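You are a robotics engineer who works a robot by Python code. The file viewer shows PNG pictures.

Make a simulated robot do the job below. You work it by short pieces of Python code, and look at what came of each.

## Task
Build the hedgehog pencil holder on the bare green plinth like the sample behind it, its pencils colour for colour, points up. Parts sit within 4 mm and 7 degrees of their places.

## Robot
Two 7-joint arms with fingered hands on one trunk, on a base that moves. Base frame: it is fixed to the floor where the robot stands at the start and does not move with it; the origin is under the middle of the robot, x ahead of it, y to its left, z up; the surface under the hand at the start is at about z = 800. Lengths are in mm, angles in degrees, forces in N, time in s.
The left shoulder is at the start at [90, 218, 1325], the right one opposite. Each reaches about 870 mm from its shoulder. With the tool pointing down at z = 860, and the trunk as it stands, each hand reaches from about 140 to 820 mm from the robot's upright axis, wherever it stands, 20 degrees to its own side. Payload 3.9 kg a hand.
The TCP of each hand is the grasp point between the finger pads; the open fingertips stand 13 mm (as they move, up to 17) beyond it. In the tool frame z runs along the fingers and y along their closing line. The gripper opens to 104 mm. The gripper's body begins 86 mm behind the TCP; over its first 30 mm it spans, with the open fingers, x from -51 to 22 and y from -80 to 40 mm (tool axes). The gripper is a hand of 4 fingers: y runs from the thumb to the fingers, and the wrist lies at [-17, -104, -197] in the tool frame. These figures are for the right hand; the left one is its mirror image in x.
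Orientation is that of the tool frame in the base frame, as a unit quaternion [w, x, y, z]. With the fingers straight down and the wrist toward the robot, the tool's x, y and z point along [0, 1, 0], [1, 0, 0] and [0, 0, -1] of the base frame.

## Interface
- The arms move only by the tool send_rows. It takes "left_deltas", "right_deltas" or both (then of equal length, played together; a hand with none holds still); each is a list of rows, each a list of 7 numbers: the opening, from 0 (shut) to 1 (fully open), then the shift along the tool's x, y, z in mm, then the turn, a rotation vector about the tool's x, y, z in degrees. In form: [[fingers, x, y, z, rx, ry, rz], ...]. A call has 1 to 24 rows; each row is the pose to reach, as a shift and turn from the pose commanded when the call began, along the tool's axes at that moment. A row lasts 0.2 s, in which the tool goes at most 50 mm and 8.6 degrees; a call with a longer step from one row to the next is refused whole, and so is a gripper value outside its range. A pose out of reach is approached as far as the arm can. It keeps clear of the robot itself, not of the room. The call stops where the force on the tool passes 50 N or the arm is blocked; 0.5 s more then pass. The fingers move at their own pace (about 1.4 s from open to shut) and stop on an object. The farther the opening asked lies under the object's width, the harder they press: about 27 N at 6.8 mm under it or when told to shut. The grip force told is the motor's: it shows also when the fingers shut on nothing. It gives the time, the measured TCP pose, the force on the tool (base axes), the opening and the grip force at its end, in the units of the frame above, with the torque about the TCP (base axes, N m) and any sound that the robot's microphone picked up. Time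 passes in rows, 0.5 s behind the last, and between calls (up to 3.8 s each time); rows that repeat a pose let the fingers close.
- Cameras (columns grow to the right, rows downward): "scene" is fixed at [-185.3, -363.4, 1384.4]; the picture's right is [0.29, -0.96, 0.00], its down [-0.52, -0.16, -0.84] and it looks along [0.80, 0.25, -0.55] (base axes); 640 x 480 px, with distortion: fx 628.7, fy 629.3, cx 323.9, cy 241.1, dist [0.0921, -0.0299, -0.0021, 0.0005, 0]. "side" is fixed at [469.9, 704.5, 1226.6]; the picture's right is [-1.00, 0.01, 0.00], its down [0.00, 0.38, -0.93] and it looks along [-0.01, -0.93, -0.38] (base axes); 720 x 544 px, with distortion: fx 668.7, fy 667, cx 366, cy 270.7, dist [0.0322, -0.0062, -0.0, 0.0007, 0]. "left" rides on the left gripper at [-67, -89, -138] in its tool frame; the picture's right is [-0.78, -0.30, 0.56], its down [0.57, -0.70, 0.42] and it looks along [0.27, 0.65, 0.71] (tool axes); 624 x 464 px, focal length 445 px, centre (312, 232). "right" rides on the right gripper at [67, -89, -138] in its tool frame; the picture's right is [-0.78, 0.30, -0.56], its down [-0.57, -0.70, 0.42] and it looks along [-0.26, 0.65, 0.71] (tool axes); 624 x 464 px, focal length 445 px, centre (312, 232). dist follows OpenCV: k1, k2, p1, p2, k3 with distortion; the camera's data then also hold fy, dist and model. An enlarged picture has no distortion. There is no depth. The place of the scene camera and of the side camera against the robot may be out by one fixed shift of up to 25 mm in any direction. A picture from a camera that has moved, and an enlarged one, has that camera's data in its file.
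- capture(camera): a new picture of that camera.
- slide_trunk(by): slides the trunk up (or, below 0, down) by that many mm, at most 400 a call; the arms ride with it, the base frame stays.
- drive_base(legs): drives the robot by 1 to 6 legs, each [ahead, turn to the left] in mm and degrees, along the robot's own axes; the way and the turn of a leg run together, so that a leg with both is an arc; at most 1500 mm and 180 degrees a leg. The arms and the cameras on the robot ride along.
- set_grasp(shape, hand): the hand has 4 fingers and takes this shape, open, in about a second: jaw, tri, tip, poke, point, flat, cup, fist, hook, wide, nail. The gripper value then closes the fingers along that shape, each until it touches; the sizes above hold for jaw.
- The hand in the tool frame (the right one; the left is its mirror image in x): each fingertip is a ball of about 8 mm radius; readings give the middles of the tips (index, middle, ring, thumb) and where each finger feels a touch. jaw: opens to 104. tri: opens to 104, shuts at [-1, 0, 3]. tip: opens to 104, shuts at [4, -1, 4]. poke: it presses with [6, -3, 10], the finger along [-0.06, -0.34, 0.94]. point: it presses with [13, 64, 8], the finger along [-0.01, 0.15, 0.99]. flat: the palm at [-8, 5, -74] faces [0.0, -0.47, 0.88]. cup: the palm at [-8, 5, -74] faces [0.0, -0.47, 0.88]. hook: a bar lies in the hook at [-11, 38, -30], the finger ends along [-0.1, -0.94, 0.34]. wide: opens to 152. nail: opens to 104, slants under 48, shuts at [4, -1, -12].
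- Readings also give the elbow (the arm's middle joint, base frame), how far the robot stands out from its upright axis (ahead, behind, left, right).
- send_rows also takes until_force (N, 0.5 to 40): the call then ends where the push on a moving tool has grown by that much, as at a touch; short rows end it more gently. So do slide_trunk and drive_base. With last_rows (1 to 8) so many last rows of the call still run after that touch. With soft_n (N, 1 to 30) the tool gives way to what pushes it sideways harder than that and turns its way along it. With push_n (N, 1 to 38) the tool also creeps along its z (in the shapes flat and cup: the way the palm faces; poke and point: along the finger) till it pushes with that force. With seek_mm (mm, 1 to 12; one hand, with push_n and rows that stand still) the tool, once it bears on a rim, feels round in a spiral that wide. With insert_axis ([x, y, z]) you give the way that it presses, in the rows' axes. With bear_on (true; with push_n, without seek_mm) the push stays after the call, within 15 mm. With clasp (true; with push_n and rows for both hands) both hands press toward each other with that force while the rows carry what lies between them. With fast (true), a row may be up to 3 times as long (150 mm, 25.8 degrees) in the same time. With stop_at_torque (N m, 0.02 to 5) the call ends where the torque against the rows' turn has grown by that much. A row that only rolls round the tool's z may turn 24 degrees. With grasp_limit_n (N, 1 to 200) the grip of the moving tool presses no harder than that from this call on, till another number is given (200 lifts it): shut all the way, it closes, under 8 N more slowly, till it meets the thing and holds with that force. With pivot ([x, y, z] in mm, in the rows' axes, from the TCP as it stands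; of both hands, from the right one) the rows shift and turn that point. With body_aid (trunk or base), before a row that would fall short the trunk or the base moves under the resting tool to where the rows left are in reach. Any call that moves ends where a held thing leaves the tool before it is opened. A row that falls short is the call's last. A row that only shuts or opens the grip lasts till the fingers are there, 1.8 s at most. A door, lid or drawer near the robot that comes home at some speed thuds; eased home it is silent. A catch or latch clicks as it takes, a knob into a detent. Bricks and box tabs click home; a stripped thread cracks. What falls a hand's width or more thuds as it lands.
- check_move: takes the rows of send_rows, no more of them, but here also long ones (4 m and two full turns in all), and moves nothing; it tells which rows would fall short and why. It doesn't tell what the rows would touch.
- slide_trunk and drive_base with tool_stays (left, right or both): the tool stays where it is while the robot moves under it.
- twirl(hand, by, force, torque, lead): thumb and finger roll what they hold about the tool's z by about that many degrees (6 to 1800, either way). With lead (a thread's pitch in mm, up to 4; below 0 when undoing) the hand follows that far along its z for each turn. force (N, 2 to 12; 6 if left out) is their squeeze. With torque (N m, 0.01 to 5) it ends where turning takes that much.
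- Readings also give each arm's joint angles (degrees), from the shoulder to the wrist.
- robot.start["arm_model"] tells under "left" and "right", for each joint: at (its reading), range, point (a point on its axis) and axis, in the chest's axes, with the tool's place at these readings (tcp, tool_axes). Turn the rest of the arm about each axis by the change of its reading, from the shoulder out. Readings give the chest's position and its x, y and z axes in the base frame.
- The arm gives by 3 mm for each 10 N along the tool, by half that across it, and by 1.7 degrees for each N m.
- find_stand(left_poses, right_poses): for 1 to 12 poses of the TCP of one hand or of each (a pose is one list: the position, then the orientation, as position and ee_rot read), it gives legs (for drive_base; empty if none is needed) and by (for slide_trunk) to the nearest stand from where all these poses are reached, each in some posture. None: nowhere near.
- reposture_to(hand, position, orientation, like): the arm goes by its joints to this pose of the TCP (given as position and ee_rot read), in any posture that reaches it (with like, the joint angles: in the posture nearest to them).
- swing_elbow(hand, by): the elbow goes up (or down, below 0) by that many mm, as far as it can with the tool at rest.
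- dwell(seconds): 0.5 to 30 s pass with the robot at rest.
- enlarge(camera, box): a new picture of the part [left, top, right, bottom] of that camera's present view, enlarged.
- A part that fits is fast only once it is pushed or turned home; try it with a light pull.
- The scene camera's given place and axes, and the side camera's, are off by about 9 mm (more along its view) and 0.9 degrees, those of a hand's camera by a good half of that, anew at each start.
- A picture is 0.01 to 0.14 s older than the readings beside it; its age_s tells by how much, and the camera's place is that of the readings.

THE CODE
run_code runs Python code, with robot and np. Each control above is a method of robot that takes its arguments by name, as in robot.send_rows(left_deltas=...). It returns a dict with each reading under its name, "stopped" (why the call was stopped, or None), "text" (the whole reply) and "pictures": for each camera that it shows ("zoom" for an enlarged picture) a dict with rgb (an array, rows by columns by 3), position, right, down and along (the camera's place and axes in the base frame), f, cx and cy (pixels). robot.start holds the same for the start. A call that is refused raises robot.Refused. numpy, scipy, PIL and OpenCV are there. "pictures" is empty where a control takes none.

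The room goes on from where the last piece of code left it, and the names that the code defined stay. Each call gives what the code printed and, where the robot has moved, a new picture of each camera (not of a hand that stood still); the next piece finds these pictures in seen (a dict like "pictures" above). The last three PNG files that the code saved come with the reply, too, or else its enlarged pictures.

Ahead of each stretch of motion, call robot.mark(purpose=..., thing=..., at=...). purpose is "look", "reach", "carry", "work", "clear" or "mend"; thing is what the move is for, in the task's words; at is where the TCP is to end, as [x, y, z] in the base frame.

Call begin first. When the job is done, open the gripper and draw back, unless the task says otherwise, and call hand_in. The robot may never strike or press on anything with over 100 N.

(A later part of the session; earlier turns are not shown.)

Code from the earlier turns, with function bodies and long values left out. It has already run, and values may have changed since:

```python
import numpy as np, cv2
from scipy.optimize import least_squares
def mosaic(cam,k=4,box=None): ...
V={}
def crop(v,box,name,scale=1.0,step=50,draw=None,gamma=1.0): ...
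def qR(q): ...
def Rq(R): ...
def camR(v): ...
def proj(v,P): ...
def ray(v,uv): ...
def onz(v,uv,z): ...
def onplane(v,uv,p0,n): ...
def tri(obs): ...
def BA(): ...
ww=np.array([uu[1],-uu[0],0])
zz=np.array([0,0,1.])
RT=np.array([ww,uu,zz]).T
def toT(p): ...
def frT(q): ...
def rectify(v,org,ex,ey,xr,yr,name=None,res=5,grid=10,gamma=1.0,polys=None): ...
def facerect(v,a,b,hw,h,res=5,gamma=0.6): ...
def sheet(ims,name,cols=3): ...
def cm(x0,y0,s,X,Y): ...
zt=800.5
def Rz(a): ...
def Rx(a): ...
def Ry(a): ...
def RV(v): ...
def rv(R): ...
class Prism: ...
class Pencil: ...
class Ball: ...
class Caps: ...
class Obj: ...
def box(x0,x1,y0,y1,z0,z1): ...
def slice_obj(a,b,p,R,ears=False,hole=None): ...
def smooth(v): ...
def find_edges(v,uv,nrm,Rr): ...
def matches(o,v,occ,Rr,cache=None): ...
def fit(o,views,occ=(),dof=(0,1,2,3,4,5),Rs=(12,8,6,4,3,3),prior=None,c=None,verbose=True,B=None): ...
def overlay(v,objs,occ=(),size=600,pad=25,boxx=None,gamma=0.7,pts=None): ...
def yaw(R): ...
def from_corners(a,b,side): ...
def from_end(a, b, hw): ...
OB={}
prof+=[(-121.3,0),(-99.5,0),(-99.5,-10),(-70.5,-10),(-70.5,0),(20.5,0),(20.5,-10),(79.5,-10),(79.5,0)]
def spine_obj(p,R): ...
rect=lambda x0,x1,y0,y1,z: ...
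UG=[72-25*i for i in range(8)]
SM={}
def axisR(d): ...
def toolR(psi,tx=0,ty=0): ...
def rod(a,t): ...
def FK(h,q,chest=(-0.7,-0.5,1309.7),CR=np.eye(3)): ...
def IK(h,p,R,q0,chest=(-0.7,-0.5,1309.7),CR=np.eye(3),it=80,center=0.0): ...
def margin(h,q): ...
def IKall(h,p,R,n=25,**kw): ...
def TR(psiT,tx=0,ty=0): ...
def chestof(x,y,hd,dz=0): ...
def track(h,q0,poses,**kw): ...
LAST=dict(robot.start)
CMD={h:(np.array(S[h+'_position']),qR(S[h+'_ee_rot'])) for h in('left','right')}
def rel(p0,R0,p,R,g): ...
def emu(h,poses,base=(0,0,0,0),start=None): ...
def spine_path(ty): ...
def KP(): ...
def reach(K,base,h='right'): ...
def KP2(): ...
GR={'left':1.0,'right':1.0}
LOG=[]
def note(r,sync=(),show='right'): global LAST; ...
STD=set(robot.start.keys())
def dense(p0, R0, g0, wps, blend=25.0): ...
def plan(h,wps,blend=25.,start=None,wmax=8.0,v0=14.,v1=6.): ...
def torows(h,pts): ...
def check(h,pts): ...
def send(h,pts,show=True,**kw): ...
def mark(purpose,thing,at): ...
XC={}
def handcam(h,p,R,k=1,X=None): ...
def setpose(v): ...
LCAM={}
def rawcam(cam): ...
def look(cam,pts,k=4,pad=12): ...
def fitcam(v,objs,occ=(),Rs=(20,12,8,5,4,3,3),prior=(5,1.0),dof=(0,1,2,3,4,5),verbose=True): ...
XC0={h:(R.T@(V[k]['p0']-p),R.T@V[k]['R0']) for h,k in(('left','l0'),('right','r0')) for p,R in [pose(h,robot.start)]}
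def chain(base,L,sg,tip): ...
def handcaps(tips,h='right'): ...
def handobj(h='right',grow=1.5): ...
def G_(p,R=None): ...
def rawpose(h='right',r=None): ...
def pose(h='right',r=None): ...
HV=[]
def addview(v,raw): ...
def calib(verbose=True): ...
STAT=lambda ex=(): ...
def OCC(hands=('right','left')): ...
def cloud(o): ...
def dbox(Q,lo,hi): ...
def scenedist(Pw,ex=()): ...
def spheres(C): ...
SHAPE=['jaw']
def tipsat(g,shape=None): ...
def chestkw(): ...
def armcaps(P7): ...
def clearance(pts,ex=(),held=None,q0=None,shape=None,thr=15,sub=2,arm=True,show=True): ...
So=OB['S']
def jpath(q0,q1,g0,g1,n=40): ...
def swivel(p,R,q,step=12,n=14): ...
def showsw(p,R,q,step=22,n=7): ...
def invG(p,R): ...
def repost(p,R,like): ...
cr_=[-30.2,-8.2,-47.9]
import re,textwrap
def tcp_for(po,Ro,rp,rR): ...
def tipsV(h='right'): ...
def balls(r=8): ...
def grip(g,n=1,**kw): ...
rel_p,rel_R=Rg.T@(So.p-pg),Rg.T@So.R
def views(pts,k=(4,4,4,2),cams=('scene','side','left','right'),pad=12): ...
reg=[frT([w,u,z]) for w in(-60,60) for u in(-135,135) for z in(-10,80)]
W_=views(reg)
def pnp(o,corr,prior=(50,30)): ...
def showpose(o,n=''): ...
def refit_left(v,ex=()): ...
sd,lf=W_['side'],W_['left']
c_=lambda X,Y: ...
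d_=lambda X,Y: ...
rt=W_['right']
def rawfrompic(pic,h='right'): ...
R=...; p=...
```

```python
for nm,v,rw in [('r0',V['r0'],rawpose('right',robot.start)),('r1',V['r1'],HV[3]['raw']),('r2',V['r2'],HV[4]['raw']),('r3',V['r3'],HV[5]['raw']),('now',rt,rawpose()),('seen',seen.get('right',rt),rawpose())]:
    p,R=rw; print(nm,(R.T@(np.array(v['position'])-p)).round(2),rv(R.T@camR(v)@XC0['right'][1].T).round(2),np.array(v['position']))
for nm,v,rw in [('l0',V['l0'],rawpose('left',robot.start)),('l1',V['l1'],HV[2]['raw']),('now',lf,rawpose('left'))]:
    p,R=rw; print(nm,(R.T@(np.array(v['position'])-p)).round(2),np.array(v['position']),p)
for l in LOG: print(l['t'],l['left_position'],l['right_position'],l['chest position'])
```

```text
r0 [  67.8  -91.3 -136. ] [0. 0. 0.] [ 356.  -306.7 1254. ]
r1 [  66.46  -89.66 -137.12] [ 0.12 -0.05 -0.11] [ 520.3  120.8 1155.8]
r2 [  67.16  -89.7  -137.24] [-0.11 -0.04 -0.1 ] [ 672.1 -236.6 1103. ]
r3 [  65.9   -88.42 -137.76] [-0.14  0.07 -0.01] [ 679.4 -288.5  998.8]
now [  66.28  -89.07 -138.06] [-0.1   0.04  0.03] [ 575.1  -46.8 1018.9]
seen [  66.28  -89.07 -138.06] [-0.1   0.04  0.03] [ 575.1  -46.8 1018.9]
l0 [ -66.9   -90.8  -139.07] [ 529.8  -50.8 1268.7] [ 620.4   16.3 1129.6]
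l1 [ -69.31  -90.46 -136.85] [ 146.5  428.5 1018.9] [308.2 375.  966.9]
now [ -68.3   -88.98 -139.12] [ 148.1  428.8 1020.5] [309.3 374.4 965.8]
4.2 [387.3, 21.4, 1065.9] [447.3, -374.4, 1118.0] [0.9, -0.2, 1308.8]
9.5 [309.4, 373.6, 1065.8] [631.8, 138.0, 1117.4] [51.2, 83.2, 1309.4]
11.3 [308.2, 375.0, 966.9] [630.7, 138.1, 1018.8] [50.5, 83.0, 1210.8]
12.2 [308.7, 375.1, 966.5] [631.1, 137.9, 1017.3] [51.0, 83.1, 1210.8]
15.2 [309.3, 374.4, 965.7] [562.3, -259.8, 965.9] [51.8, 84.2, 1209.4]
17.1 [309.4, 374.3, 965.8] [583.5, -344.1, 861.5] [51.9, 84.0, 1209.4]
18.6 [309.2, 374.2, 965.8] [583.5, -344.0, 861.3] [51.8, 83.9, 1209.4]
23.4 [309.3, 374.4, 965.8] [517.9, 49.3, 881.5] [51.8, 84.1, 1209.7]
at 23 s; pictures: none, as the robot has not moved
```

```python
src7=r'''
EST={}
def pose(h='right',r=None):
    if r is None and h in EST: return EST[h][0].copy(),EST[h][1].copy()
    return G_(*rawpose(h,r))
def est_from_cam(v):
    R=v['R']@XC['right'][1].T; EST['right']=(v['p']-R@XC['right'][0],R)
def send(h,pts,show=True,**kw):
    allrows=pts
    while allrows:
        chunk,allrows=allrows[:24],allrows[24:]; pe,Re=pose(h); rd0=G_(*rawpose(h))
        rows=torows(h,chunk); r=robot.send_rows(**{h+'_deltas':rows},**kw); GR[h]=rows[-1][0]
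        note(r,show=None); pm,Rm=G_(*rawpose(h)); pt,Rt=chunk[-1][:2]
        odd=r['stopped'] or 'push_n' in kw or 'soft_n' in kw or np.linalg.norm(pm-pt)>6
        if odd: EST[h]=(pm+(pe-rd0[0])*np.exp(-np.linalg.norm(pm-rd0[0])/60),Rm); CMD[h]=(pm,Rm)
        else:
            a=0.4*(1-np.exp(-np.linalg.norm(pt-pe)/150)); EST[h]=(pt*(1-a)+pm*a,RV(a*rv(Rm@Rt.T))@Rt); CMD[h]=EST[h]
        if show:
            print('t',r.get('t'),'stop:',r.get('stopped'),'| T',toT(EST[h][0]).round(1),'read-cmd',((pm-pt)@RT).round(1),(rv(Rm@Rt.T)@RT).round(1),'F',(np.array(r.get(h+'_mean force',r[h+'_wrist_force']))@RT).round(1),'open',r[h+'_opening'],'grip',r[h+'_gripper_force'],'q',np.round(r[h+'_joint angles']),'elb',toT(r[h+'_elbow']).round(0))
            for k in r:
                if k not in STD and k!='pictures' and 'mean force' not in k and 'allow a turn' not in k: print('   ',k,':',r[k])
        if r['stopped']: break
    return r
def repost(p,R,like):
    pp,RR=invG(p,R); r=robot.reposture_to(hand='right',position=[float(x) for x in pp],orientation=[float(x) for x in Rq(RR)],like=[float(x) for x in like]); resync(r); return r
def resync(r):
    EST.pop('right',None); note(r,sync=('right',)); EST['right']=pose()
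def hold(o):
    p,R=pose(); return R.T@(o.p-p),R.T@o.R
def follow(o,rel):
    p,R=pose(); o.p=p+R@rel[0]; o.R=R@rel[1]
'''
open('lib7.py','w').write(src7); exec(src7)
s5=open('lib5.py').read(); m=re.search(r"def calib\(.*",s5,re.S); exec(m.group(0).replace('y[:3]/0.3,y[3:]/0.8','y[:3]/1.0,y[3:]/1.0').replace("-uv)/2.5","-uv)/4"))
fitcam(rt,[OB['PL'],So],OCC(),Rs=(4,3,3),prior=(2,0.5)); addview(rt,rawpose()); calib()
LCAM.update(tcp=pose('left'))
est_from_cam(rt); CMD['right']=pose(); print(toT(pose()[0]))
So.parts[0]=Prism([(a,-9 if b==-10 else b) for a,b in prof],(1,2,0),-4.25,4.25); So.parts[1]=Ball((0,126.5,12),6.5); del So.cl
fit(So,W_.values(),OCC(),Rs=(4,3,3)); showpose(So)
PLo=OB['PL']; fit(PLo,[W_['scene'],W_['side'],W_['left'],V['l1'],V['side'],V['scene']],OCC(),dof=(0,1,2,5),Rs=(3,3)); showpose(PLo)
rel=hold(So); ph,Rh=tcp_for(PLo.W([0,0.1,12]),PLo.R,*rel)
pts=plan('right',[(ph,Rh,0.,20)],v0=8); print(len(pts))
r=send('right',pts); follow(So,rel)
```

```text
cam right inl 583/893 dp [-0.71 -0.39  0.3 ] dR [ 0.04 -0.19 -0.09]
G [-0.14  0.28  0.05 -0.56 -0.43 -0.14] +- [0.41 0.46 0.41 0.48 0.57 0.74]
Xr [-2.24  3.45  1.39  1.24  2.83  0.15] +- [0.58 0.58 0.66 0.64 0.69 0.87]
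Xl [ 3.21  8.39  2.21 -2.26 -2.24 -4.78]
[[-0.92 -0.58  0.18  1.44  0.61 -0.56]
 [ 0.87  0.46 -0.47  0.19  0.06  0.2 ]
 [-0.53  0.17 -0.02 -0.4   0.12 -0.16]
 [-0.68  1.28 -0.13 -0.37 -1.71  0.51]
 [ 0.67 -0.01  0.04  0.04  0.39  0.1 ]
 [-0.36 -0.66 -1.35 -0.67  0.77  0.31]
 [ 0.    2.17  0.93 -2.76 -0.8  -0.39]]
tips [[3.0, 2.0], [0.0, -1.0], [-0.0, -5.0], [-3.0, -1.0], [-4.0, -4.0], [-2.0, 5.0], [-1.0, -0.0], [4.0, 3.0], [-0.0, 1.0]]
[ -1.43 -15.84  66.47]
fit inliers ['353/489', '509/801', '633/994', '414/700']
 T [ 3.25  1.82 20.64] rot [  0.66  -0.57 -16.8 ]
fit inliers ['700/843', '454/726', '630/755', '564/755', '493/726', '759/843']
 T [-0.07  0.45  0.19] rot [0.   0.   0.07]
6
t 25.1 stop: None | T [  1.  -17.1  58.2] read-cmd [ 2.4 -0.7 -0.1] [ 0.5 -0.  -0.1] F [ 0.9 -0.2 -1.1] open 3.0 grip 14.3 q [ 31. 104. -69. 106. -51.  72.  45.] elb [  70. -251.  447.]
    right_touch : [[2.3, 3.5, 3.3], [-9.6, 3.2, 3.8], None, [-2.2, -4.4, 2.4]]
at 25 s; pictures: scene, right, side
```

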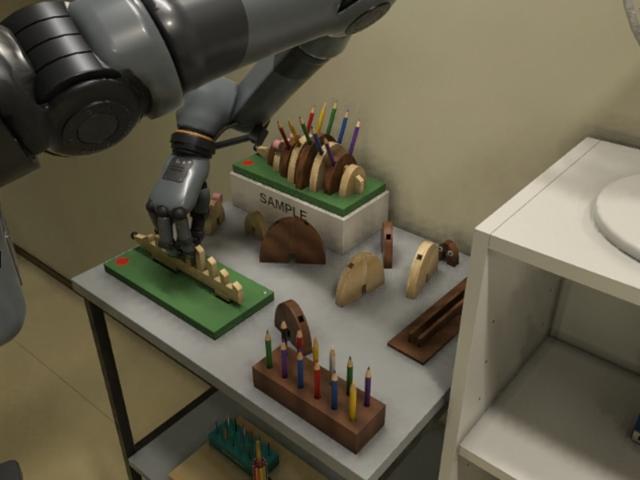

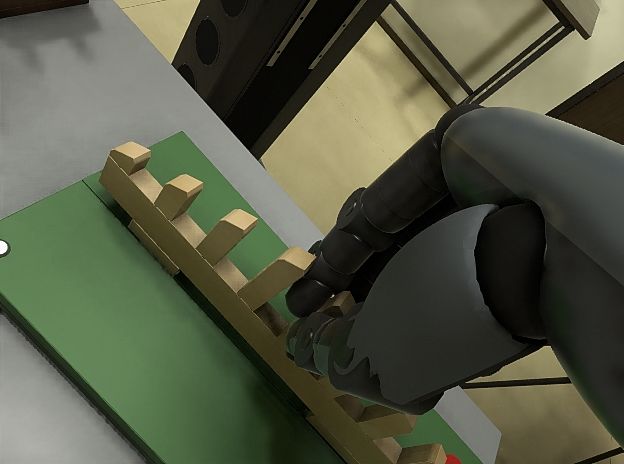

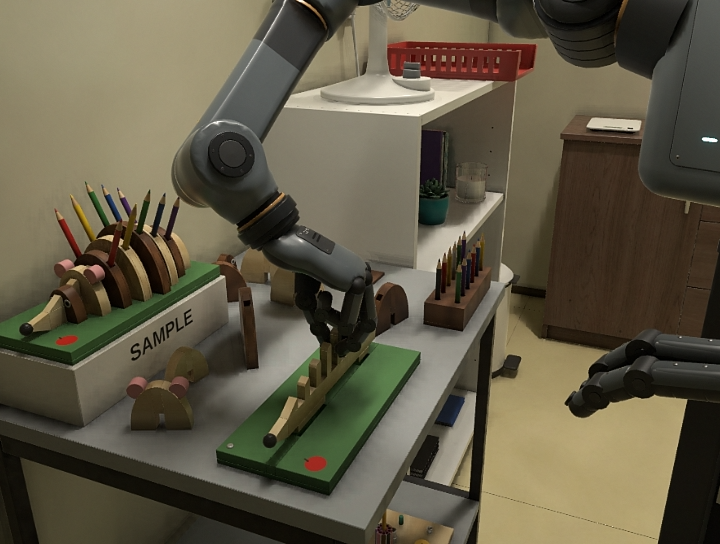

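```python
W_=views(reg); sd,lf,rt=W_['side'],W_['left'],W_['right']
refit_left(lf,('S',))
fitcam(rt,[OB['PL']],OCC(),Rs=(8,6,4,3,3),prior=(1,0.2))
fit(So,W_.values(),OCC(),Rs=(10,8,6,4,3,3)); print('rel plinth',PLo.L(So.p),rv(PLo.R.T@So.R))
for cams in [('side','left'),('right',),('scene','left')]:
    p_,R_=So.p.copy(),So.R.copy(); fit(So,[W_[c] for c in cams],OCC(),Rs=(3,3),verbose=False,prior=(1,1)); print(cams,PLo.L(So.W([0,50,-9])),PLo.L(So.W([0,-85,-9]))); So.p,So.R=p_,R_
sheet([overlay(v,[So,OB['PL']],OCC(),900) for v in (sd,rt)],'a.png',2)
```

```text
cam left inl 2916/4432 dp [ 0.05  0.21 -0.1 ] dR [-0.   -0.01 -0.01]
cam right inl 248/302 dp [ 6.98 -3.37 -9.53] dR [ 0.36  2.41 -0.21]
fit inliers ['517/732', '381/573', '590/926', '67/726']
rel plinth [ 1.37  0.16 12.07] [ 0.27 -1.01 -0.17]
('side', 'left') [ 1.67 50.21  3.33] [  1.15 -84.79   2.78]
('right',) [ 1.33 49.95  2.89] [  1.42 -85.05   3.  ]
('scene', 'left') [ 1.48 50.27  3.39] [  1.25 -84.73   2.62]
at 25 s; pictures: a.png
```

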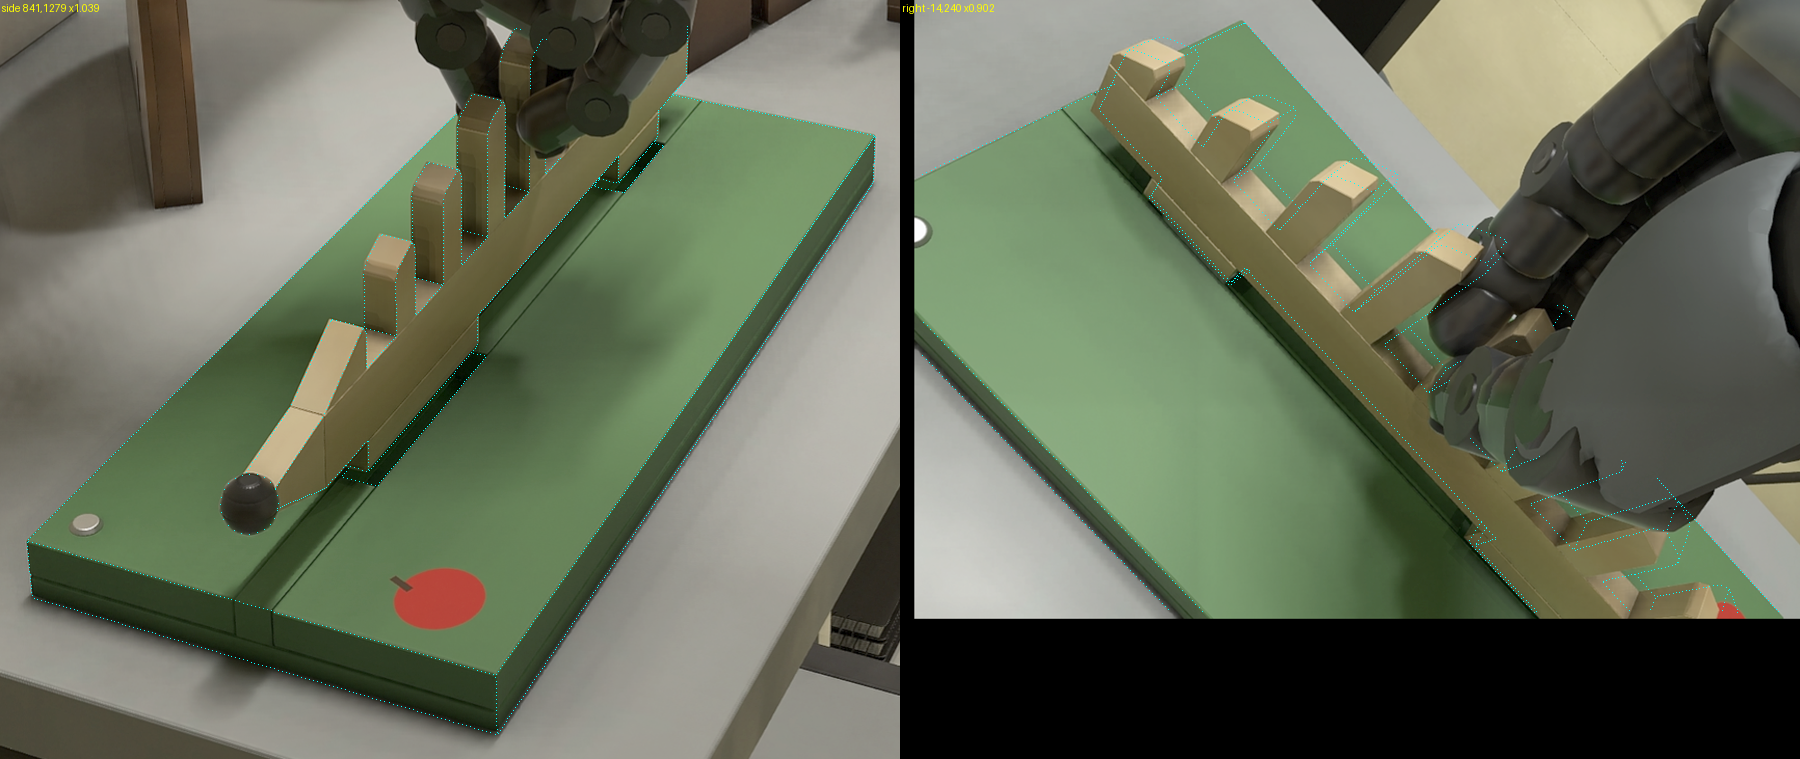

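```python
fit(So,[W_[c] for c in('side','left','scene')],OCC(),Rs=(3,3),prior=(1,1)); print(PLo.L(So.p),rv(PLo.R.T@So.R))
setpose(rt); fitcam(rt,[So,PLo],OCC(),Rs=(8,6,4,3,3),prior=(1,0.2)); est_from_cam(rt); CMD['right']=pose(); addview(rt,rawpose())
rel=hold(So)
pts=[tcp_for(PLo.W([0,0.1,z]),PLo.R,*rel)+(0.,) for z in(11.8,11,9.5,8,6,4,2,0.5,-1,-2)]
r=send('right',pts,until_force=4); follow(So,rel); print(PLo.L(So.p))
```

```text
fit inliers ['380/572', '592/925', '521/732']
[ 1.38  0.17 12.07] [ 0.27 -1.02 -0.17]
cam right inl 630/1017 dp [ 0.49 -1.52 -0.43] dR [ 0.41 -0.07 -0.22]
t 27.9 stop: stopped in row 10 (right hand): the force on the tool changed by as much as was asked; the commanded pose now lies on the row's line, as far along as the tool got | T [  0.9 -18.7  45.8] read-cmd [ 0.8 -1.9  2. ] [-0.1  0.1 -0. ] F [0.7 0.1 1.4] open 2.6 grip 13.9 q [ 30. 102. -70. 104. -51.  72.  44.] elb [  71. -245.  439.]
    right_touch : [[1.6, 3.6, 2.7], [-8.4, 2.4, 3.6], None, [-2.0, -3.6, 1.9]]
    stopped in row 10 (right hand) : the force on the tool changed by as much as was asked; the commanded pose now lies on the row's line, as far along as the tool got
[-0.48 -1.46 -0.17]
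at 28 s; pictures: scene, right, side
```

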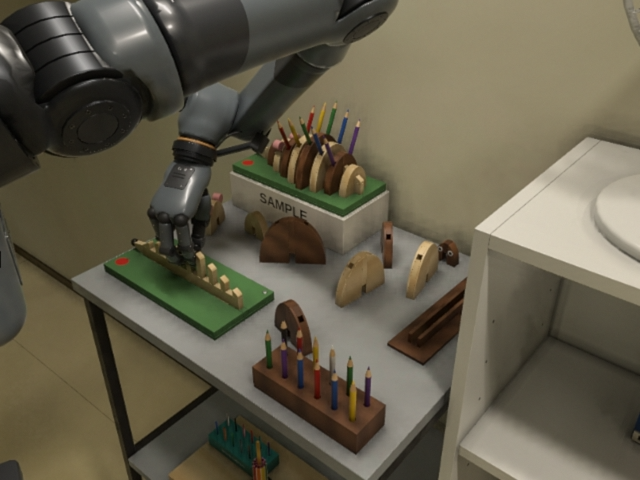

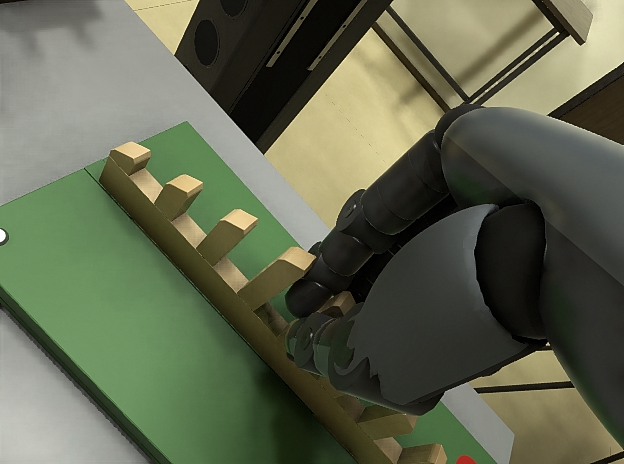

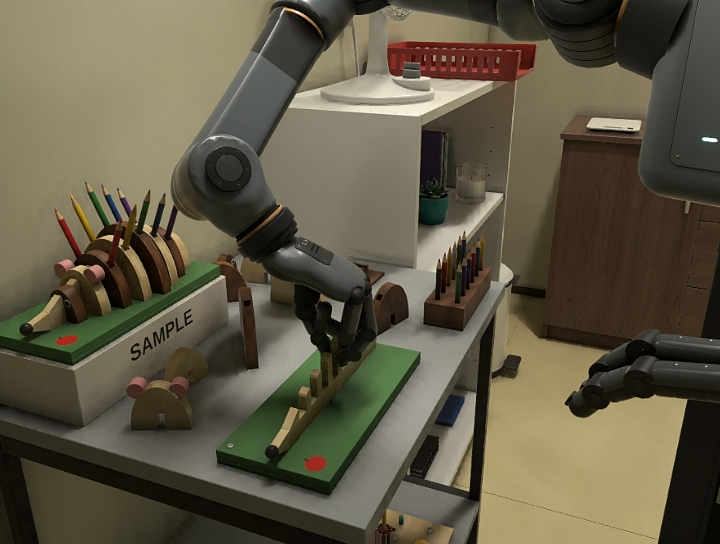

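```python
reg2=reg+[frT([w,-18,190]) for w in(-60,60)]
W_=views(reg2,cams=('scene','side','left')); refit_left(W_['left'],('S',))
So.p=PLo.W([0,0,0]); So.R=PLo.R.copy(); fit(So,W_.values(),OCC(),Rs=(6,4,3,3)); print(PLo.L(So.p),rv(PLo.R.T@So.R))
p,R=pose(); print(LAST['right_fingertips'])
C=handcaps(LAST['right_fingertips']); J=np.array([p+R@b for a,b,r,n in C[:12]]+[p+R@a for a,b,r,n in C[:12:3]])
ims=[]
for c in('side','left','scene'):
    v=W_[c]; uv=proj(v,J); ims.append(overlay(v,[],[],660,boxx=np.r_[uv.min(0)-50,uv.max(0)+50],gamma=0.45,pts=J))
sheet(ims,'a.png',3)
```

```text
cam left inl 2814/4478 dp [0.14 0.17 0.01] dR [-0.02  0.02 -0.01]
fit inliers ['402/639', '349/496', '579/824']
[-0.57  0.32  0.48] [ 0.05  0.68 -0.09]
[[6.8, 4.9, 3.4], [-11.0, 8.1, 3.5], [-29.5, -4.4, -63.2], [-0.1, -9.8, 2.1]]
at 28 s; pictures: a.png
```

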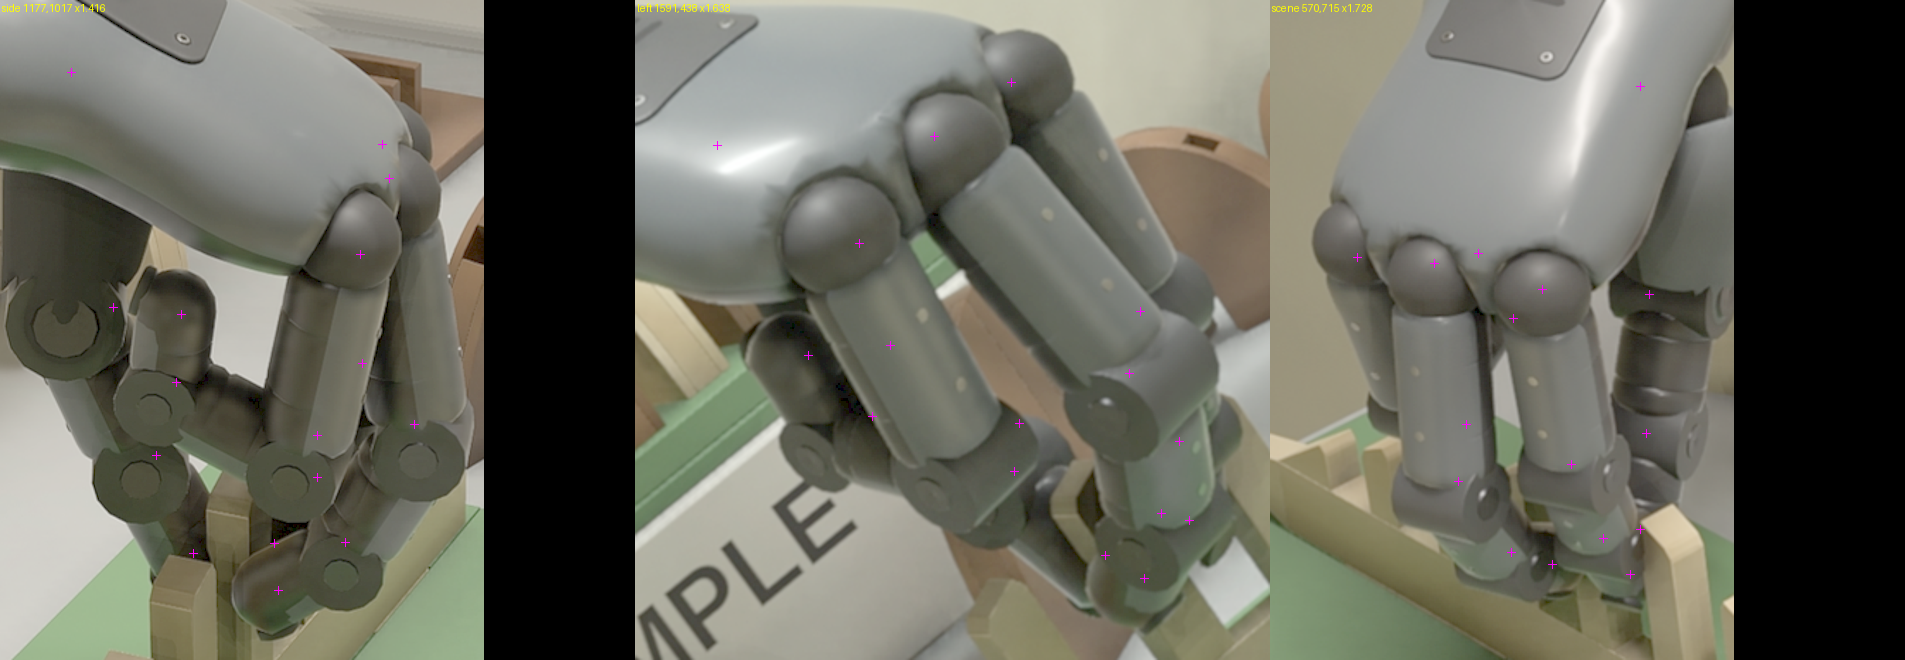

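```python
def tipsat(g,shape=None):
    sh=shape or SHAPE[0]; f=(g-0.22)/0.78
    a=np.array([[8.2,15.4,2.7],[-11,17.2,2.8],[-30,-7,-55],[0.8,-15.1,2.2]]); b=np.array([[11.8,58.9,2.7],[-11.4,59.6,4.4],cr_,[0.3,-60.2,0.8]]); t=a+(b-a)*f
    if sh=='tip': t[1]=[-11,-7,-55]
    return t
def gfor(width): return (width+13-6.5)/113      # opening value at which the pads touch
def psiT(R): y=R[:,1]@RT; return np.degrees(np.arctan2(y[1],y[0]))%360
def slice_grasp(o,kind,psi_near,z,lean=0,x0=0.):
    base=yaw(RT.T@o.R)+(90 if kind=='face' else 0); ps=base+180*np.round((psi_near-base)/180); R=TR(ps,0,lean)
    return o.W([x0,0,z])-R@[-1.0,0,3.0],R
def home(i,z=0.,flip=False): return So.W([0,UG[i],z-0.3]),(So.R@Rz(180) if flip else So.R.copy())
def place_for(rel,i,psi_near,z=0.):
    c=[tcp_for(*home(i,z,f),*rel)+(f,) for f in(False,True)]
    return min(c,key=lambda t:abs((psiT(t[1])-psi_near+180)%360-180))
def evalgrasp(k,i,kind,ps,pp,z,lean=0,q0=None,dz=0):
    o=OB[k]; w=14 if kind=='face' else 2*o.a*np.sqrt(1-(z/o.b)**2)
    pg,Rg=slice_grasp(o,kind,ps,z,lean); rel=(Rg.T@(o.p-pg),Rg.T@o.R); ph,Rh,f=place_for(rel,i,pp,dz)
    print(k,kind,round(psiT(Rg)),'->',round(psiT(Rh)),'flip',f)
    j7=lambda ps:50-(ps-180)*1.08
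    clearance([(pg,Rg,gfor(w)+0.1)],ex=(k,),q0=[20,110,-80,90,-60,55,j7(ps)],thr=25)
    clearance([(ph,Rh,gfor(w)+0.06)],ex=(k,),q0=[20,110,-80,90,-60,55,j7(pp)],thr=25)
evalgrasp('T',7,'rim',262,360,15); evalgrasp('T',7,'rim',262,180,15); evalgrasp('T',7,'face',352,270,41,dz=9)
evalgrasp('D2',6,'face',309,270,56,dz=5);evalgrasp('D2',6,'rim',219,180,20);evalgrasp('D2',6,'rim',399,360,20)
evalgrasp('L2',5,'face',279,270,66,dz=5)
evalgrasp('F',0,'rim',267,180,15,20)
evalgrasp('E',1,'rim',204,180,16);evalgrasp('E',1,'face',294,270,47,dz=8)
evalgrasp('D1',2,'face',344,270,56,dz=7);evalgrasp('D1',2,'face',164,270,56,dz=7)
evalgrasp('L1',3,'face',262,270,66,dz=5);evalgrasp('G',4,'face',216,270,76,dz=5);evalgrasp('G',4,'face',396,270,76,dz=5)
```

```text
T rim 262 -> 360 flip False
clear: [(6.2, 'table', 'm2', 0), (13.5, 'G', 'm0', 0)] margin 17 q [ 43.  78. -69.  69. -93.  98. -14.] elbT [  81. -157.  364.]
clear: [(6.1, 'PL', 'm2', 0), (18.4, 'S', 'r1', 0), (21.8, 'table', 'm2', 0)] margin 0 q [ -50.  120.    2.  144. -146.   70.  -29.] elbT [  51. -232.  503.]
T rim 262 -> 180 flip True
clear: [(6.2, 'table', 'm2', 0), (13.5, 'G', 'm0', 0)] margin 17 q [ 43.  78. -69.  69. -93.  98. -14.] elbT [  81. -157.  364.]
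clear: [(0.3, 'S', 'r1', 0), (7.1, 'PL', 'm2', 0), (22.7, 'table', 'm2', 0)] margin 31 q [ 21. 115. -82. 113. -36.  53.  33.] elbT [  45. -280.  492.]
T face 352 -> 270 flip True
clear: [(-2.2, 'SPL', 'm0', 0), (-2.0, 'BX', 'm1', 0), (12.1, 'SM_s3', 'm0', 0), (19.9, 'SM_s4', 'm0', 0), (21.3, 'SM_s2', 'm0', 0)] margin 34 q [  31.  102.  -62.  110. -128.   67.  -65.] elbT [  70. -243.  444.]
clear: [(0.2, 'S', 't2', 0)] margin 20 q [ 29. 106. -65. 124. -90.  88.   7.] elbT [  63. -256.  462.]
D2 face 309 -> 270 flip False
clear: [(2.9, 'SM_np_', 'cam', 0), (5.1, 'SM_nb', 'cam', 0), (18.8, 'SM_ng', 'cam', 0)] margin 30 q [  21.  117.  -72.   95. -103.   56.  -57.] elbT [  41. -277.  504.]
clear: [(1.7, 'S', 't2', 0)] margin 22 q [ 31. 103. -63. 122. -89.  92.   8.] elbT [  68. -247.  450.]
D2 rim 219 -> 180 flip False
clear: [(-48.9, 'wall', 'cam', 0), (-6.4, 'SM_fp', 'fore', 0), (6.5, 'SM_s7', 'wrist', 0), (9.0, 'L1', 'm1', 0), (10.6, 'table', 'm2', 0), (12.3, 'SM_fb', 'fore', 0), (15.8, 'BX', 't0', 0), (16.5, 'SM_s6', 'wrist', 0), (17.1, 'SM_sp', 'wrist', 0)] margin 24 q [ 27.  91. -79.  48. -59.  91. -18.] elbT [  76. -233.  387.]
clear: [(-3.2, 'S', 'r1', 0), (11.8, 'PL', 'm2', 0)] margin 32 q [ 23. 113. -79. 112. -38.  55.  38.] elbT [  50. -275.  483.]
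D2 rim 39 -> 360 flip False
clear: [(5.2, 'BX', 'i1', 0), (10.6, 'table', 'm2', 0), (11.0, 'SPL', 'i0', 0), (18.2, 'L1', 't2', 0), (24.7, 'SM_sp', 'i0', 0)] margin -1 q [  87.  132. -147.   95.  -86.    0. -172.] elbT [  -5. -360.  474.]
clear: [(10.7, 'PL', 'm2', 0), (13.1, 'S', 'r1', 0)] margin 0 q [ -29.  109.  -13.  144. -145.   76.  -41.] elbT [  54. -274.  469.]
L2 face 279 -> 270 flip False
clear: [] margin 25 q [ 18. 122. -80.  92. -84.  59. -47.] elbT [  30. -284.  522.]
clear: [(1.5, 'S', 't2', 0)] margin 19 q [ 34.  99. -61. 120. -88.  96.   9.] elbT [  73. -235.  437.]
F rim 267 -> 180 flip True
clear: [(-8.2, 'L2', 'r1', 0), (2.6, 'table', 'm2', 0), (5.5, 'wall', 'cam', 0), (9.2, 'CR', 'm2', 0)] margin 40 q [ 19. 107. -79.  77. -97.  58. -21.] elbT [  61. -269.  453.]
clear: [(4.0, 'PL', 'm2', 0), (14.4, 'S', 'r1', 0), (19.6, 'table', 'm2', 0)] margin 28 q [ 39.  75. -67.  79. -60.  87.  77.] elbT [  77. -154.  341.]
E rim 204 -> 180 flip False
clear: [(7.2, 'table', 'm2', 0), (7.9, 'SM_s1', 'cam', 0), (21.1, 'BX', 't0', 0), (23.4, 'SM_s0', 'cam', 0), (24.3, 'SM_sp', 'cam', 0), (25.0, 'SPL', 't0', 0)] margin 18 q [ 46.  67. -70.  46. -64.  97.  26.] elbT [  68. -112.  329.]
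clear: [(8.2, 'PL', 'm2', 0), (9.8, 'S', 'r1', 0), (23.7, 'table', 'm2', 0)] margin 47 q [ 31.  93. -70.  97. -48.  64.  57.] elbT [  78. -224.  402.]
E face 294 -> 270 flip False
clear: [] margin 12 q [  50.   74.  -66.   78. -110.  103.  -30.] elbT [  78. -125.  364.]
clear: [(0.6, 'S', 'i2', 0)] margin 9 q [ 44.  79. -63. 102. -91. 106.  11.] elbT [  81. -156.  370.]
D1 face 345 -> 270 flip True
clear: [] margin -1 q [ -57.  147.  -10.  144. -147.   56.    9.] elbT [  21. -116.  541.]
clear: [(1.5, 'S', 'i2', 0)] margin 11 q [ 42.  84. -62. 107. -90. 104.  11.] elbT [  83. -178.  385.]
D1 face 165 -> 270 flip False
clear: [(24.9, 'BL', 'i2', 0)] margin 16 q [  22.  131. -103.  119.  -18.   50.   12.] elbT [  -1. -303.  555.]
clear: [(1.5, 'S', 'i2', 0)] margin 11 q [ 42.  84. -62. 107. -90. 104.  11.] elbT [  83. -178.  385.]
L1 face 262 -> 270 flip False
clear: [] margin 26 q [ 21. 121. -76. 103. -80.  71. -24.] elbT [  31. -283.  520.]
clear: [(2.3, 'S', 'i2', 0)] margin 12 q [ 39.  89. -61. 112. -88. 103.  11.] elbT [  82. -199.  403.]
G face 216 -> 270 flip False
clear: [(-0.9, 'SM_ng', 'wrist', 0), (9.2, 'SM_nb', 'wrist', 0), (9.8, 'SM_ny', 'wrist', 0), (16.5, 'SM_np_', 'brk', 0)] margin 25 q [ 31. 102. -71.  81. -59.  90.  11.] elbT [  69. -247.  443.]
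clear: [(12.6, 'S', 't2', 0)] margin 15 q [ 37.  95. -60. 117. -87. 100.  10.] elbT [  78. -220.  424.]
G face 36 -> 270 flip True
clear: [] margin 4 q [ -11.  137.  -62.  122.  -53.  -20. -168.] elbT [   2. -233.  585.]
clear: [(12.6, 'S', 't2', 0)] margin 15 q [ 37.  95. -60. 117. -87. 100.  10.] elbT [  78. -220.  424.]
at 28 s; pictures: none, as the robot has not moved
```

```python
def width_at(o,kind,z): return 14 if kind=='face' else 2*o.a*np.sqrt(1-(z/o.b)**2)
def go_pick(k,kind,ps,z,lean=0,x0=0.,g_rel=None,rise=40,vias=(),above=55,extra=0.11,run=False,thing=None,prev=None):
    o=OB[k]; pg,Rg=slice_grasp(o,kind,ps,z,lean,x0); go=gfor(width_at(o,kind,z))+extra
    p,R=pose(); pre=[]; g0=GR['right']
    if g_rel is not None: pre=[(p,R,g_rel)]; GR['right']=g_rel
    wps=([(p+zz*rise,R,GR['right'],25)] if rise else [])+[(frT(v[0]),v[1],go) for v in vias]+[(pg+zz*above,Rg,go),(pg,Rg,go,22)]
    pts=pre+plan('right',wps,v0=10); GR['right']=g0
    print(len(pts),'rows;',check('right',pts)); clearance(pts,thr=20)
    return pts,pg,Rg
evalgrasp('T',7,'rim',262,180,17,-10)
pts,pg,Rg=go_pick('T','rim',262,17,-10,g_rel=0.35,rise=42,vias=[((90,5,105),TR(232,0,-5))],above=60)
```

```text
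T rim 262 -> 180 flip True
clear: [(7.2, 'table', 'i2', 0), (8.6, 'SM_s0', 'cam', 0), (11.7, 'SM_sp', 'cam', 0), (16.4, 'BX', 't0', 0), (17.7, 'SPL', 'palm', 0), (18.9, 'G', 'm0', 0), (22.3, 'SM_s4', 'palm', 0), (24.7, 'SM_s1', 'cam', 0)] margin 15 q [ 44.  77. -70.  61. -87. 100. -25.] elbT [  80. -152.  359.]
clear: [(7.7, 'S', 'r1', 0), (8.0, 'PL', 'i2', 0), (23.6, 'table', 'i2', 0)] margin 27 q [ 22. 119. -89. 117. -24.  48.  14.] elbT [  35. -287.  510.]
15 rows; every row is in reach
clear: [(4.2, 'T', 'i2', 14), (6.0, 'S', 'i2', 0), (7.2, 'table', 'i2', 14), (8.6, 'SM_s0', 'cam', 14), (11.7, 'SM_sp', 'cam', 14), (16.4, 'BX', 't0', 14), (17.7, 'SPL', 'palm', 14), (18.8, 'G', 'm0', 14)] margin 9 q [ 43.  77. -69.  61. -87. 101. -25.] elbT [  79. -153.  357.]
at 28 s; pictures: scene, side
```

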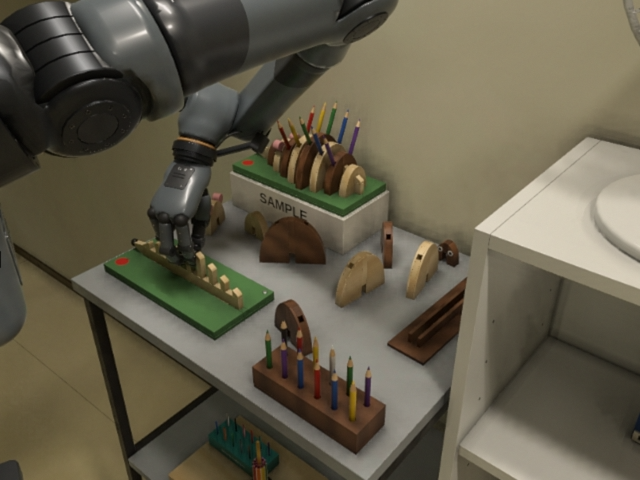

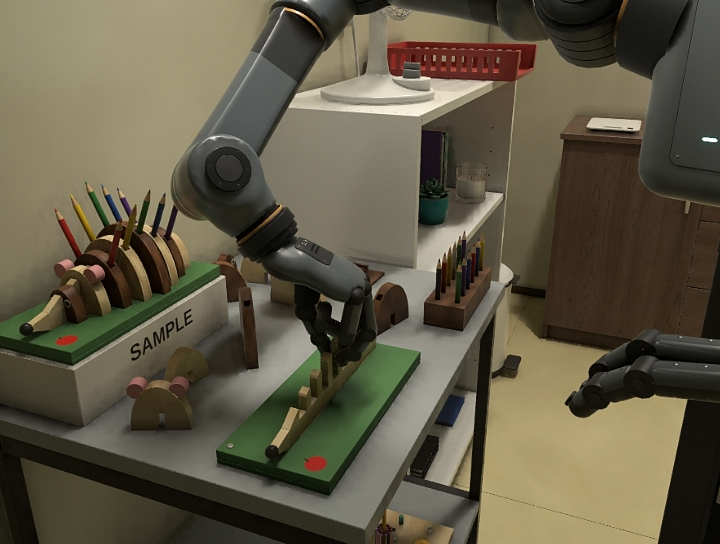

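```python
def release(thing,g,rise,d=None,show=True):
    p,R=pose(); d=zz if d is None else d; g0=GR['right']; GR['right']=g
    pts=[(p,R,g)]+plan('right',[(p+d*rise,R,g,28)],v0=10,v1=20); GR['right']=g0
    mark('clear',thing,pts[-1][0]); return send('right',pts,show=show)
r=release('spine',0.35,42)
pts,pg,Rg=go_pick('T','rim',262,17,-6,rise=0,vias=[((90,5,105),TR(232,0,-3))],above=60,extra=0.13)
mark('reach','tail slice',pg); r=send('right',pts); print(r['right_fingertips']); print(OB['T'].L(pose()[0]+np.array(r['right_fingertips'])@pose()[1].T))
```

```text
t 30.1 stop: None | T [  1.  -18.5  87.8] read-cmd [1.4 1.4 0.2] [ 0.1 -0.  -0. ] F [ 0.2 -0.1  0. ] open 37.4 grip 0.1 q [ 32. 107. -68. 108. -48.  75.  45.] elb [  63. -258.  465.]
13 rows; every row is in reach
clear: [(5.4, 'T', 'i2', 12), (8.0, 'table', 'i2', 12), (16.2, 'G', 'm0', 12), (16.5, 'SM_s0', 'cam', 12), (18.0, 'S', 'i2', 0), (19.5, 'SM_sp', 'cam', 12)] margin 10 q [ 43.  78. -69.  65. -90. 100. -21.] elbT [  80. -156.  360.]
t 33.1 stop: None | T [176.4  22.6   3.7] read-cmd [ 0.4  1.8 -1.7] [-0.4  0.2  0.2] F [-1.  -0.2 -0.7] open 66.2 grip 0.0 q [ 43.  77. -68.  64. -90. 100. -21.] elb [  83. -155.  359.]
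[[10.9, 41.5, 4.2], [-10.8, 42.4, 4.2], [-30.2, -6.9, -53.7], [-0.5, -42.0, 2.9]]
[[ 40.96  11.81  14.15]
 [ 41.88  -9.77  16.43]
 [ -7.53 -23.03  75.95]
 [-42.53   0.51  16.46]]
at 33 s; pictures: scene, right, side
```

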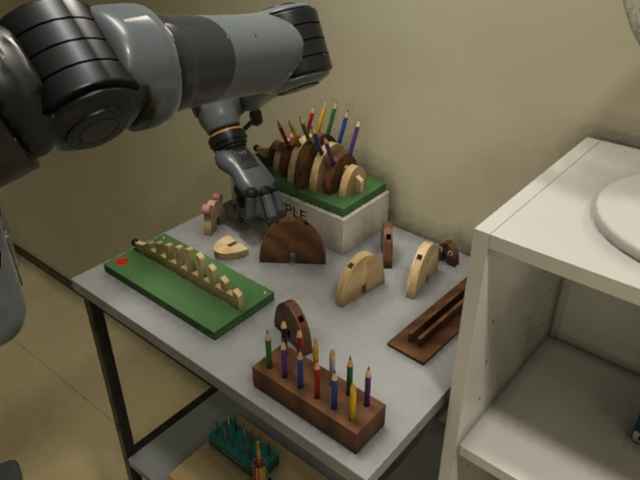

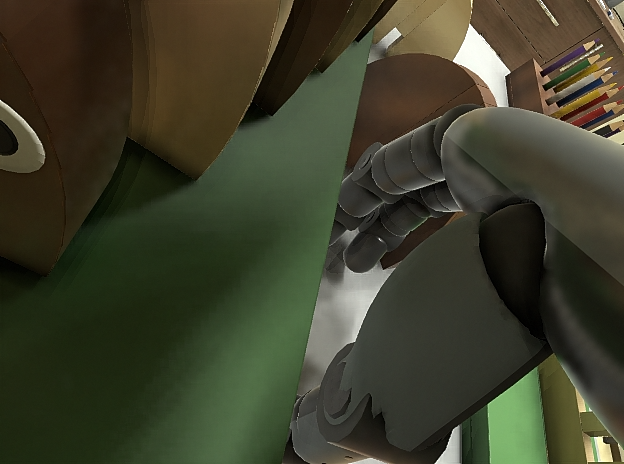

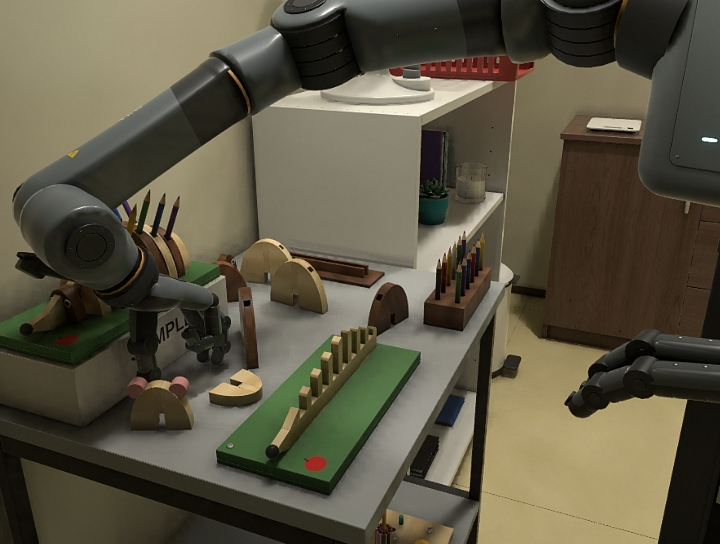

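```python
for p,R,g in pts: print(toT(p).round(1),round(psiT(R),1),round(g,2))
print(r['text'])
reg3=[frT([w,u,z]) for w in(60,230) for u in(-50,130) for z in(-16,70)]
W_=views(reg3,cams=('scene','side','left'))
ims=[]
for c in('side','left','scene'):
    v=W_[c]; uv=proj(v,reg3); ims.append(overlay(v,[OB['T'],OB['G'],OB['E']],[],660,boxx=np.r_[uv.min(0),uv.max(0)],gamma=0.6))
sheet(ims,'a.png',3)
```

```text
[  8.1 -16.7  89.2] 199.6 0.37
[ 20.7 -13.3  91.6] 204.6 0.42
[38.7 -8.6 95.1] 211.7 0.48
[58.1 -3.4 98.8] 219.4 0.55
[ 77.6   1.7 102.6] 227.1 0.62
[ 98.1   6.6 100.8] 234.8 0.66
[120.3  11.   90.7] 242.5 0.66
[142.5  15.4  80.2] 250.2 0.66
[162.1  19.3  70.8] 257.0 0.66
[174.8  21.8  57.4] 261.4 0.66
[176.3  22.1  36.2] 261.9 0.66
[176.3  22.1  15.6] 261.9 0.66
[176.3  22.1   4.2] 261.9 0.66
t: 33.1
left_position: [309.3, 374.4, 965.8]
left_ee_rot: [0.298, 0.865, 0.382, 0.132]
left_wrist_force: [-0.3, -0.1, -0.4]
left_wrist_torque: [-0.02, -0.03, 0.02]
left_opening: 103.5
left_gripper_force: 0.0
left_shape: jaw
left_fingertips: [[-11.6, 59.0, 2.7], [11.9, 59.6, 3.8], [34.7, 60.3, -0.6], [0.0, -59.3, 1.1]]
left_joint angles: [96.8, 73.4, -119.5, 118.6, -145.7, -34.6, -136.6]
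left_elbow: [-61.0, 576.4, 1304.7]
right_position: [697.4, 19.2, 818.3]
right_ee_rot: [-0.011, 0.963, -0.264, -0.053]
right_wrist_force: [-1.0, 0.2, -0.7]
right_wrist_torque: [-0.03, 0.01, 0.02]
right_opening: 66.2
right_gripper_force: 0.0
right_shape: tri
right_fingertips: [[10.9, 41.5, 4.2], [-10.8, 42.4, 4.2], [-30.2, -6.9, -53.7], [-0.5, -42.0, 2.9]]
right_joint angles: [42.7, 77.1, -67.9, 64.2, -90.3, 100.1, -21.1]
right_elbow: [541.8, -109.7, 1175.3]
right joints allow a turn about the tool's z of: [350.0, -140.0]
trunk travel left (down, up): [-663.0, 277.0]
robot x, y, heading: [50.4, 77.1, 45.1]
stands out: [562.0, 239.0, 510.0, 585.0]
chest position: [51.9, 84.1, 1209.7]
chest axes: [[0.7027, 0.7115, -0.0002], [-0.7115, 0.7027, 0.0002], [0.0003, 0.0, 1.0]]
at 33 s; pictures: a.png
```

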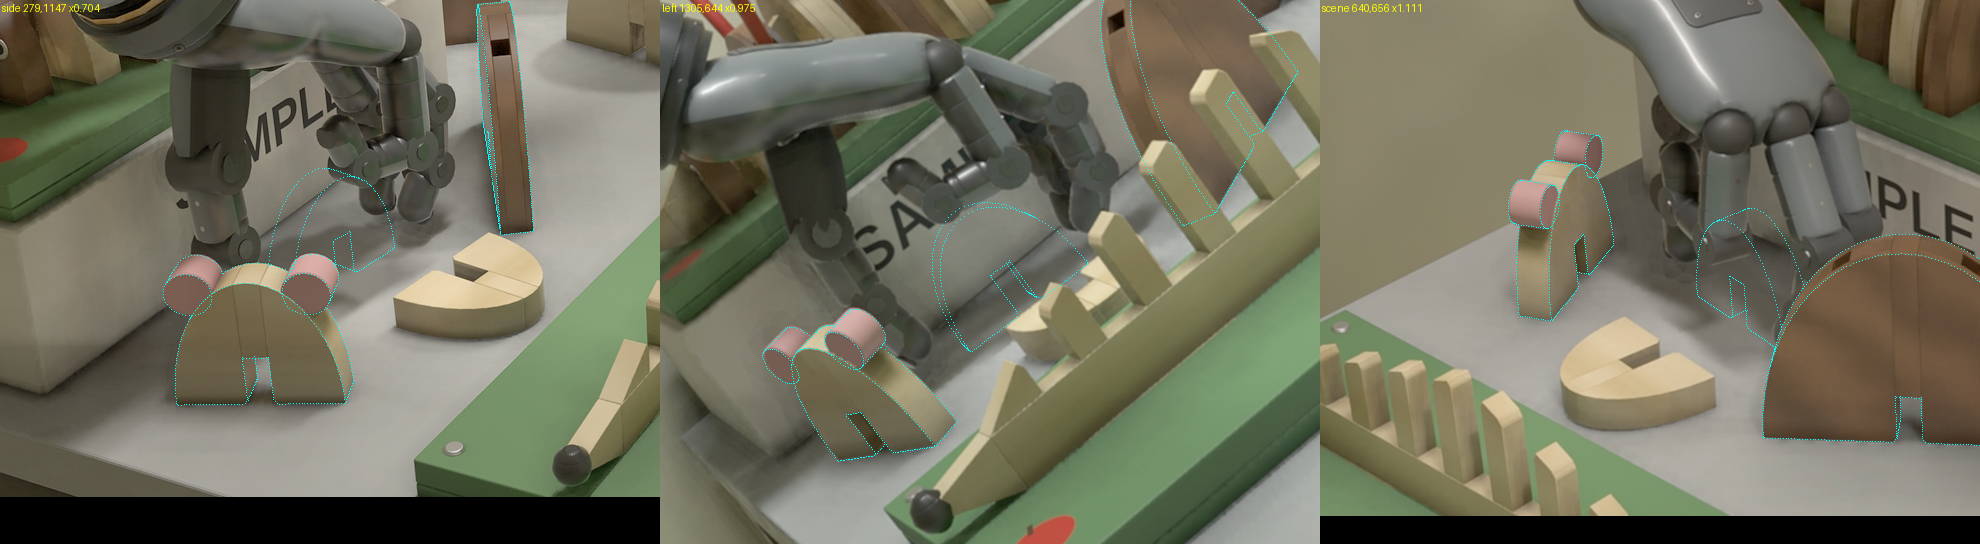

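```python
sd,lf,sc=W_['side'],W_['left'],W_['scene']
To=OB['T']; T_old=(To.p.copy(),To.R.copy())
a=tri([(sd,cm(279,1147,0.704,394,297)),(sc,cm(640,656,1.111,1624-1320,317))]); b=tri([(sd,cm(279,1147,0.704,487,233)),(sc,cm(640,656,1.111,1715-1320,379))])
print(toT(a),toT(b),np.linalg.norm(a-b))
ex=(b-a); ex[2]=0; ex/=np.linalg.norm(ex); ez=np.cross(ex,zz); ez*=np.sign(ez@-ww); To.R=np.array([ex,np.cross(ez,ex),ez]).T; To.p=(a+b)/2; To.p[2]=zt+7
fit(To,[sd,sc,lf],OCC(),dof=(0,1,2,5)); print(toT(To.p),To.R.T@RT)
for k in('G','E'):
    o=OB[k]; p_,R_=o.p.copy(),o.R.copy(); fit(o,[sd,sc,lf],OCC(),dof=(0,1,2,5),Rs=(5,4,3)); print(k,(o.p-p_)@RT,yaw(o.R@R_.T).round(2))
v=look('side',[So.W([0,130,0]),So.W([0,-125,60])]); fit(So,[v,lf,look('scene',[So.W([0,130,0]),So.W([0,-125,60])])],OCC(),Rs=(5,4,3)); print(PLo.L(So.p),rv(PLo.R.T@So.R))
rt=setpose(mosaic('right',2)); 
p,R=pose(); C=handcaps(LAST['right_fingertips']); 
overlay(rt,[SM['s0'],SM['s1'],SM['s2'],OB['SPL'],OB['G'],balls()],[],1100,boxx=[0,0,1248,928],gamma=0.6).save('a.png')
```

```text
[127.62  44.99  -1.83] [121.1 -12.4  -2.8] 57.77514061993144
fit inliers ['139/171', '145/169', '52/113']
[124.25  16.56  -8.54] [[-0.13 -0.99  0.  ]
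 [ 0.    0.    1.  ]
 [-0.99  0.13  0.  ]]
fit inliers ['263/309', '279/360', '167/215']
G [ 0.03 -0.12  0.01] -0.03
fit inliers ['244/292', '263/284', '213/280']
E [ 0.03 -0.1   0.05] -0.15
fit inliers ['575/773', '493/928', '696/940']
[-0.76 -0.39  0.39] [ 0.12  0.72 -0.09]
at 33 s; pictures: a.png
```

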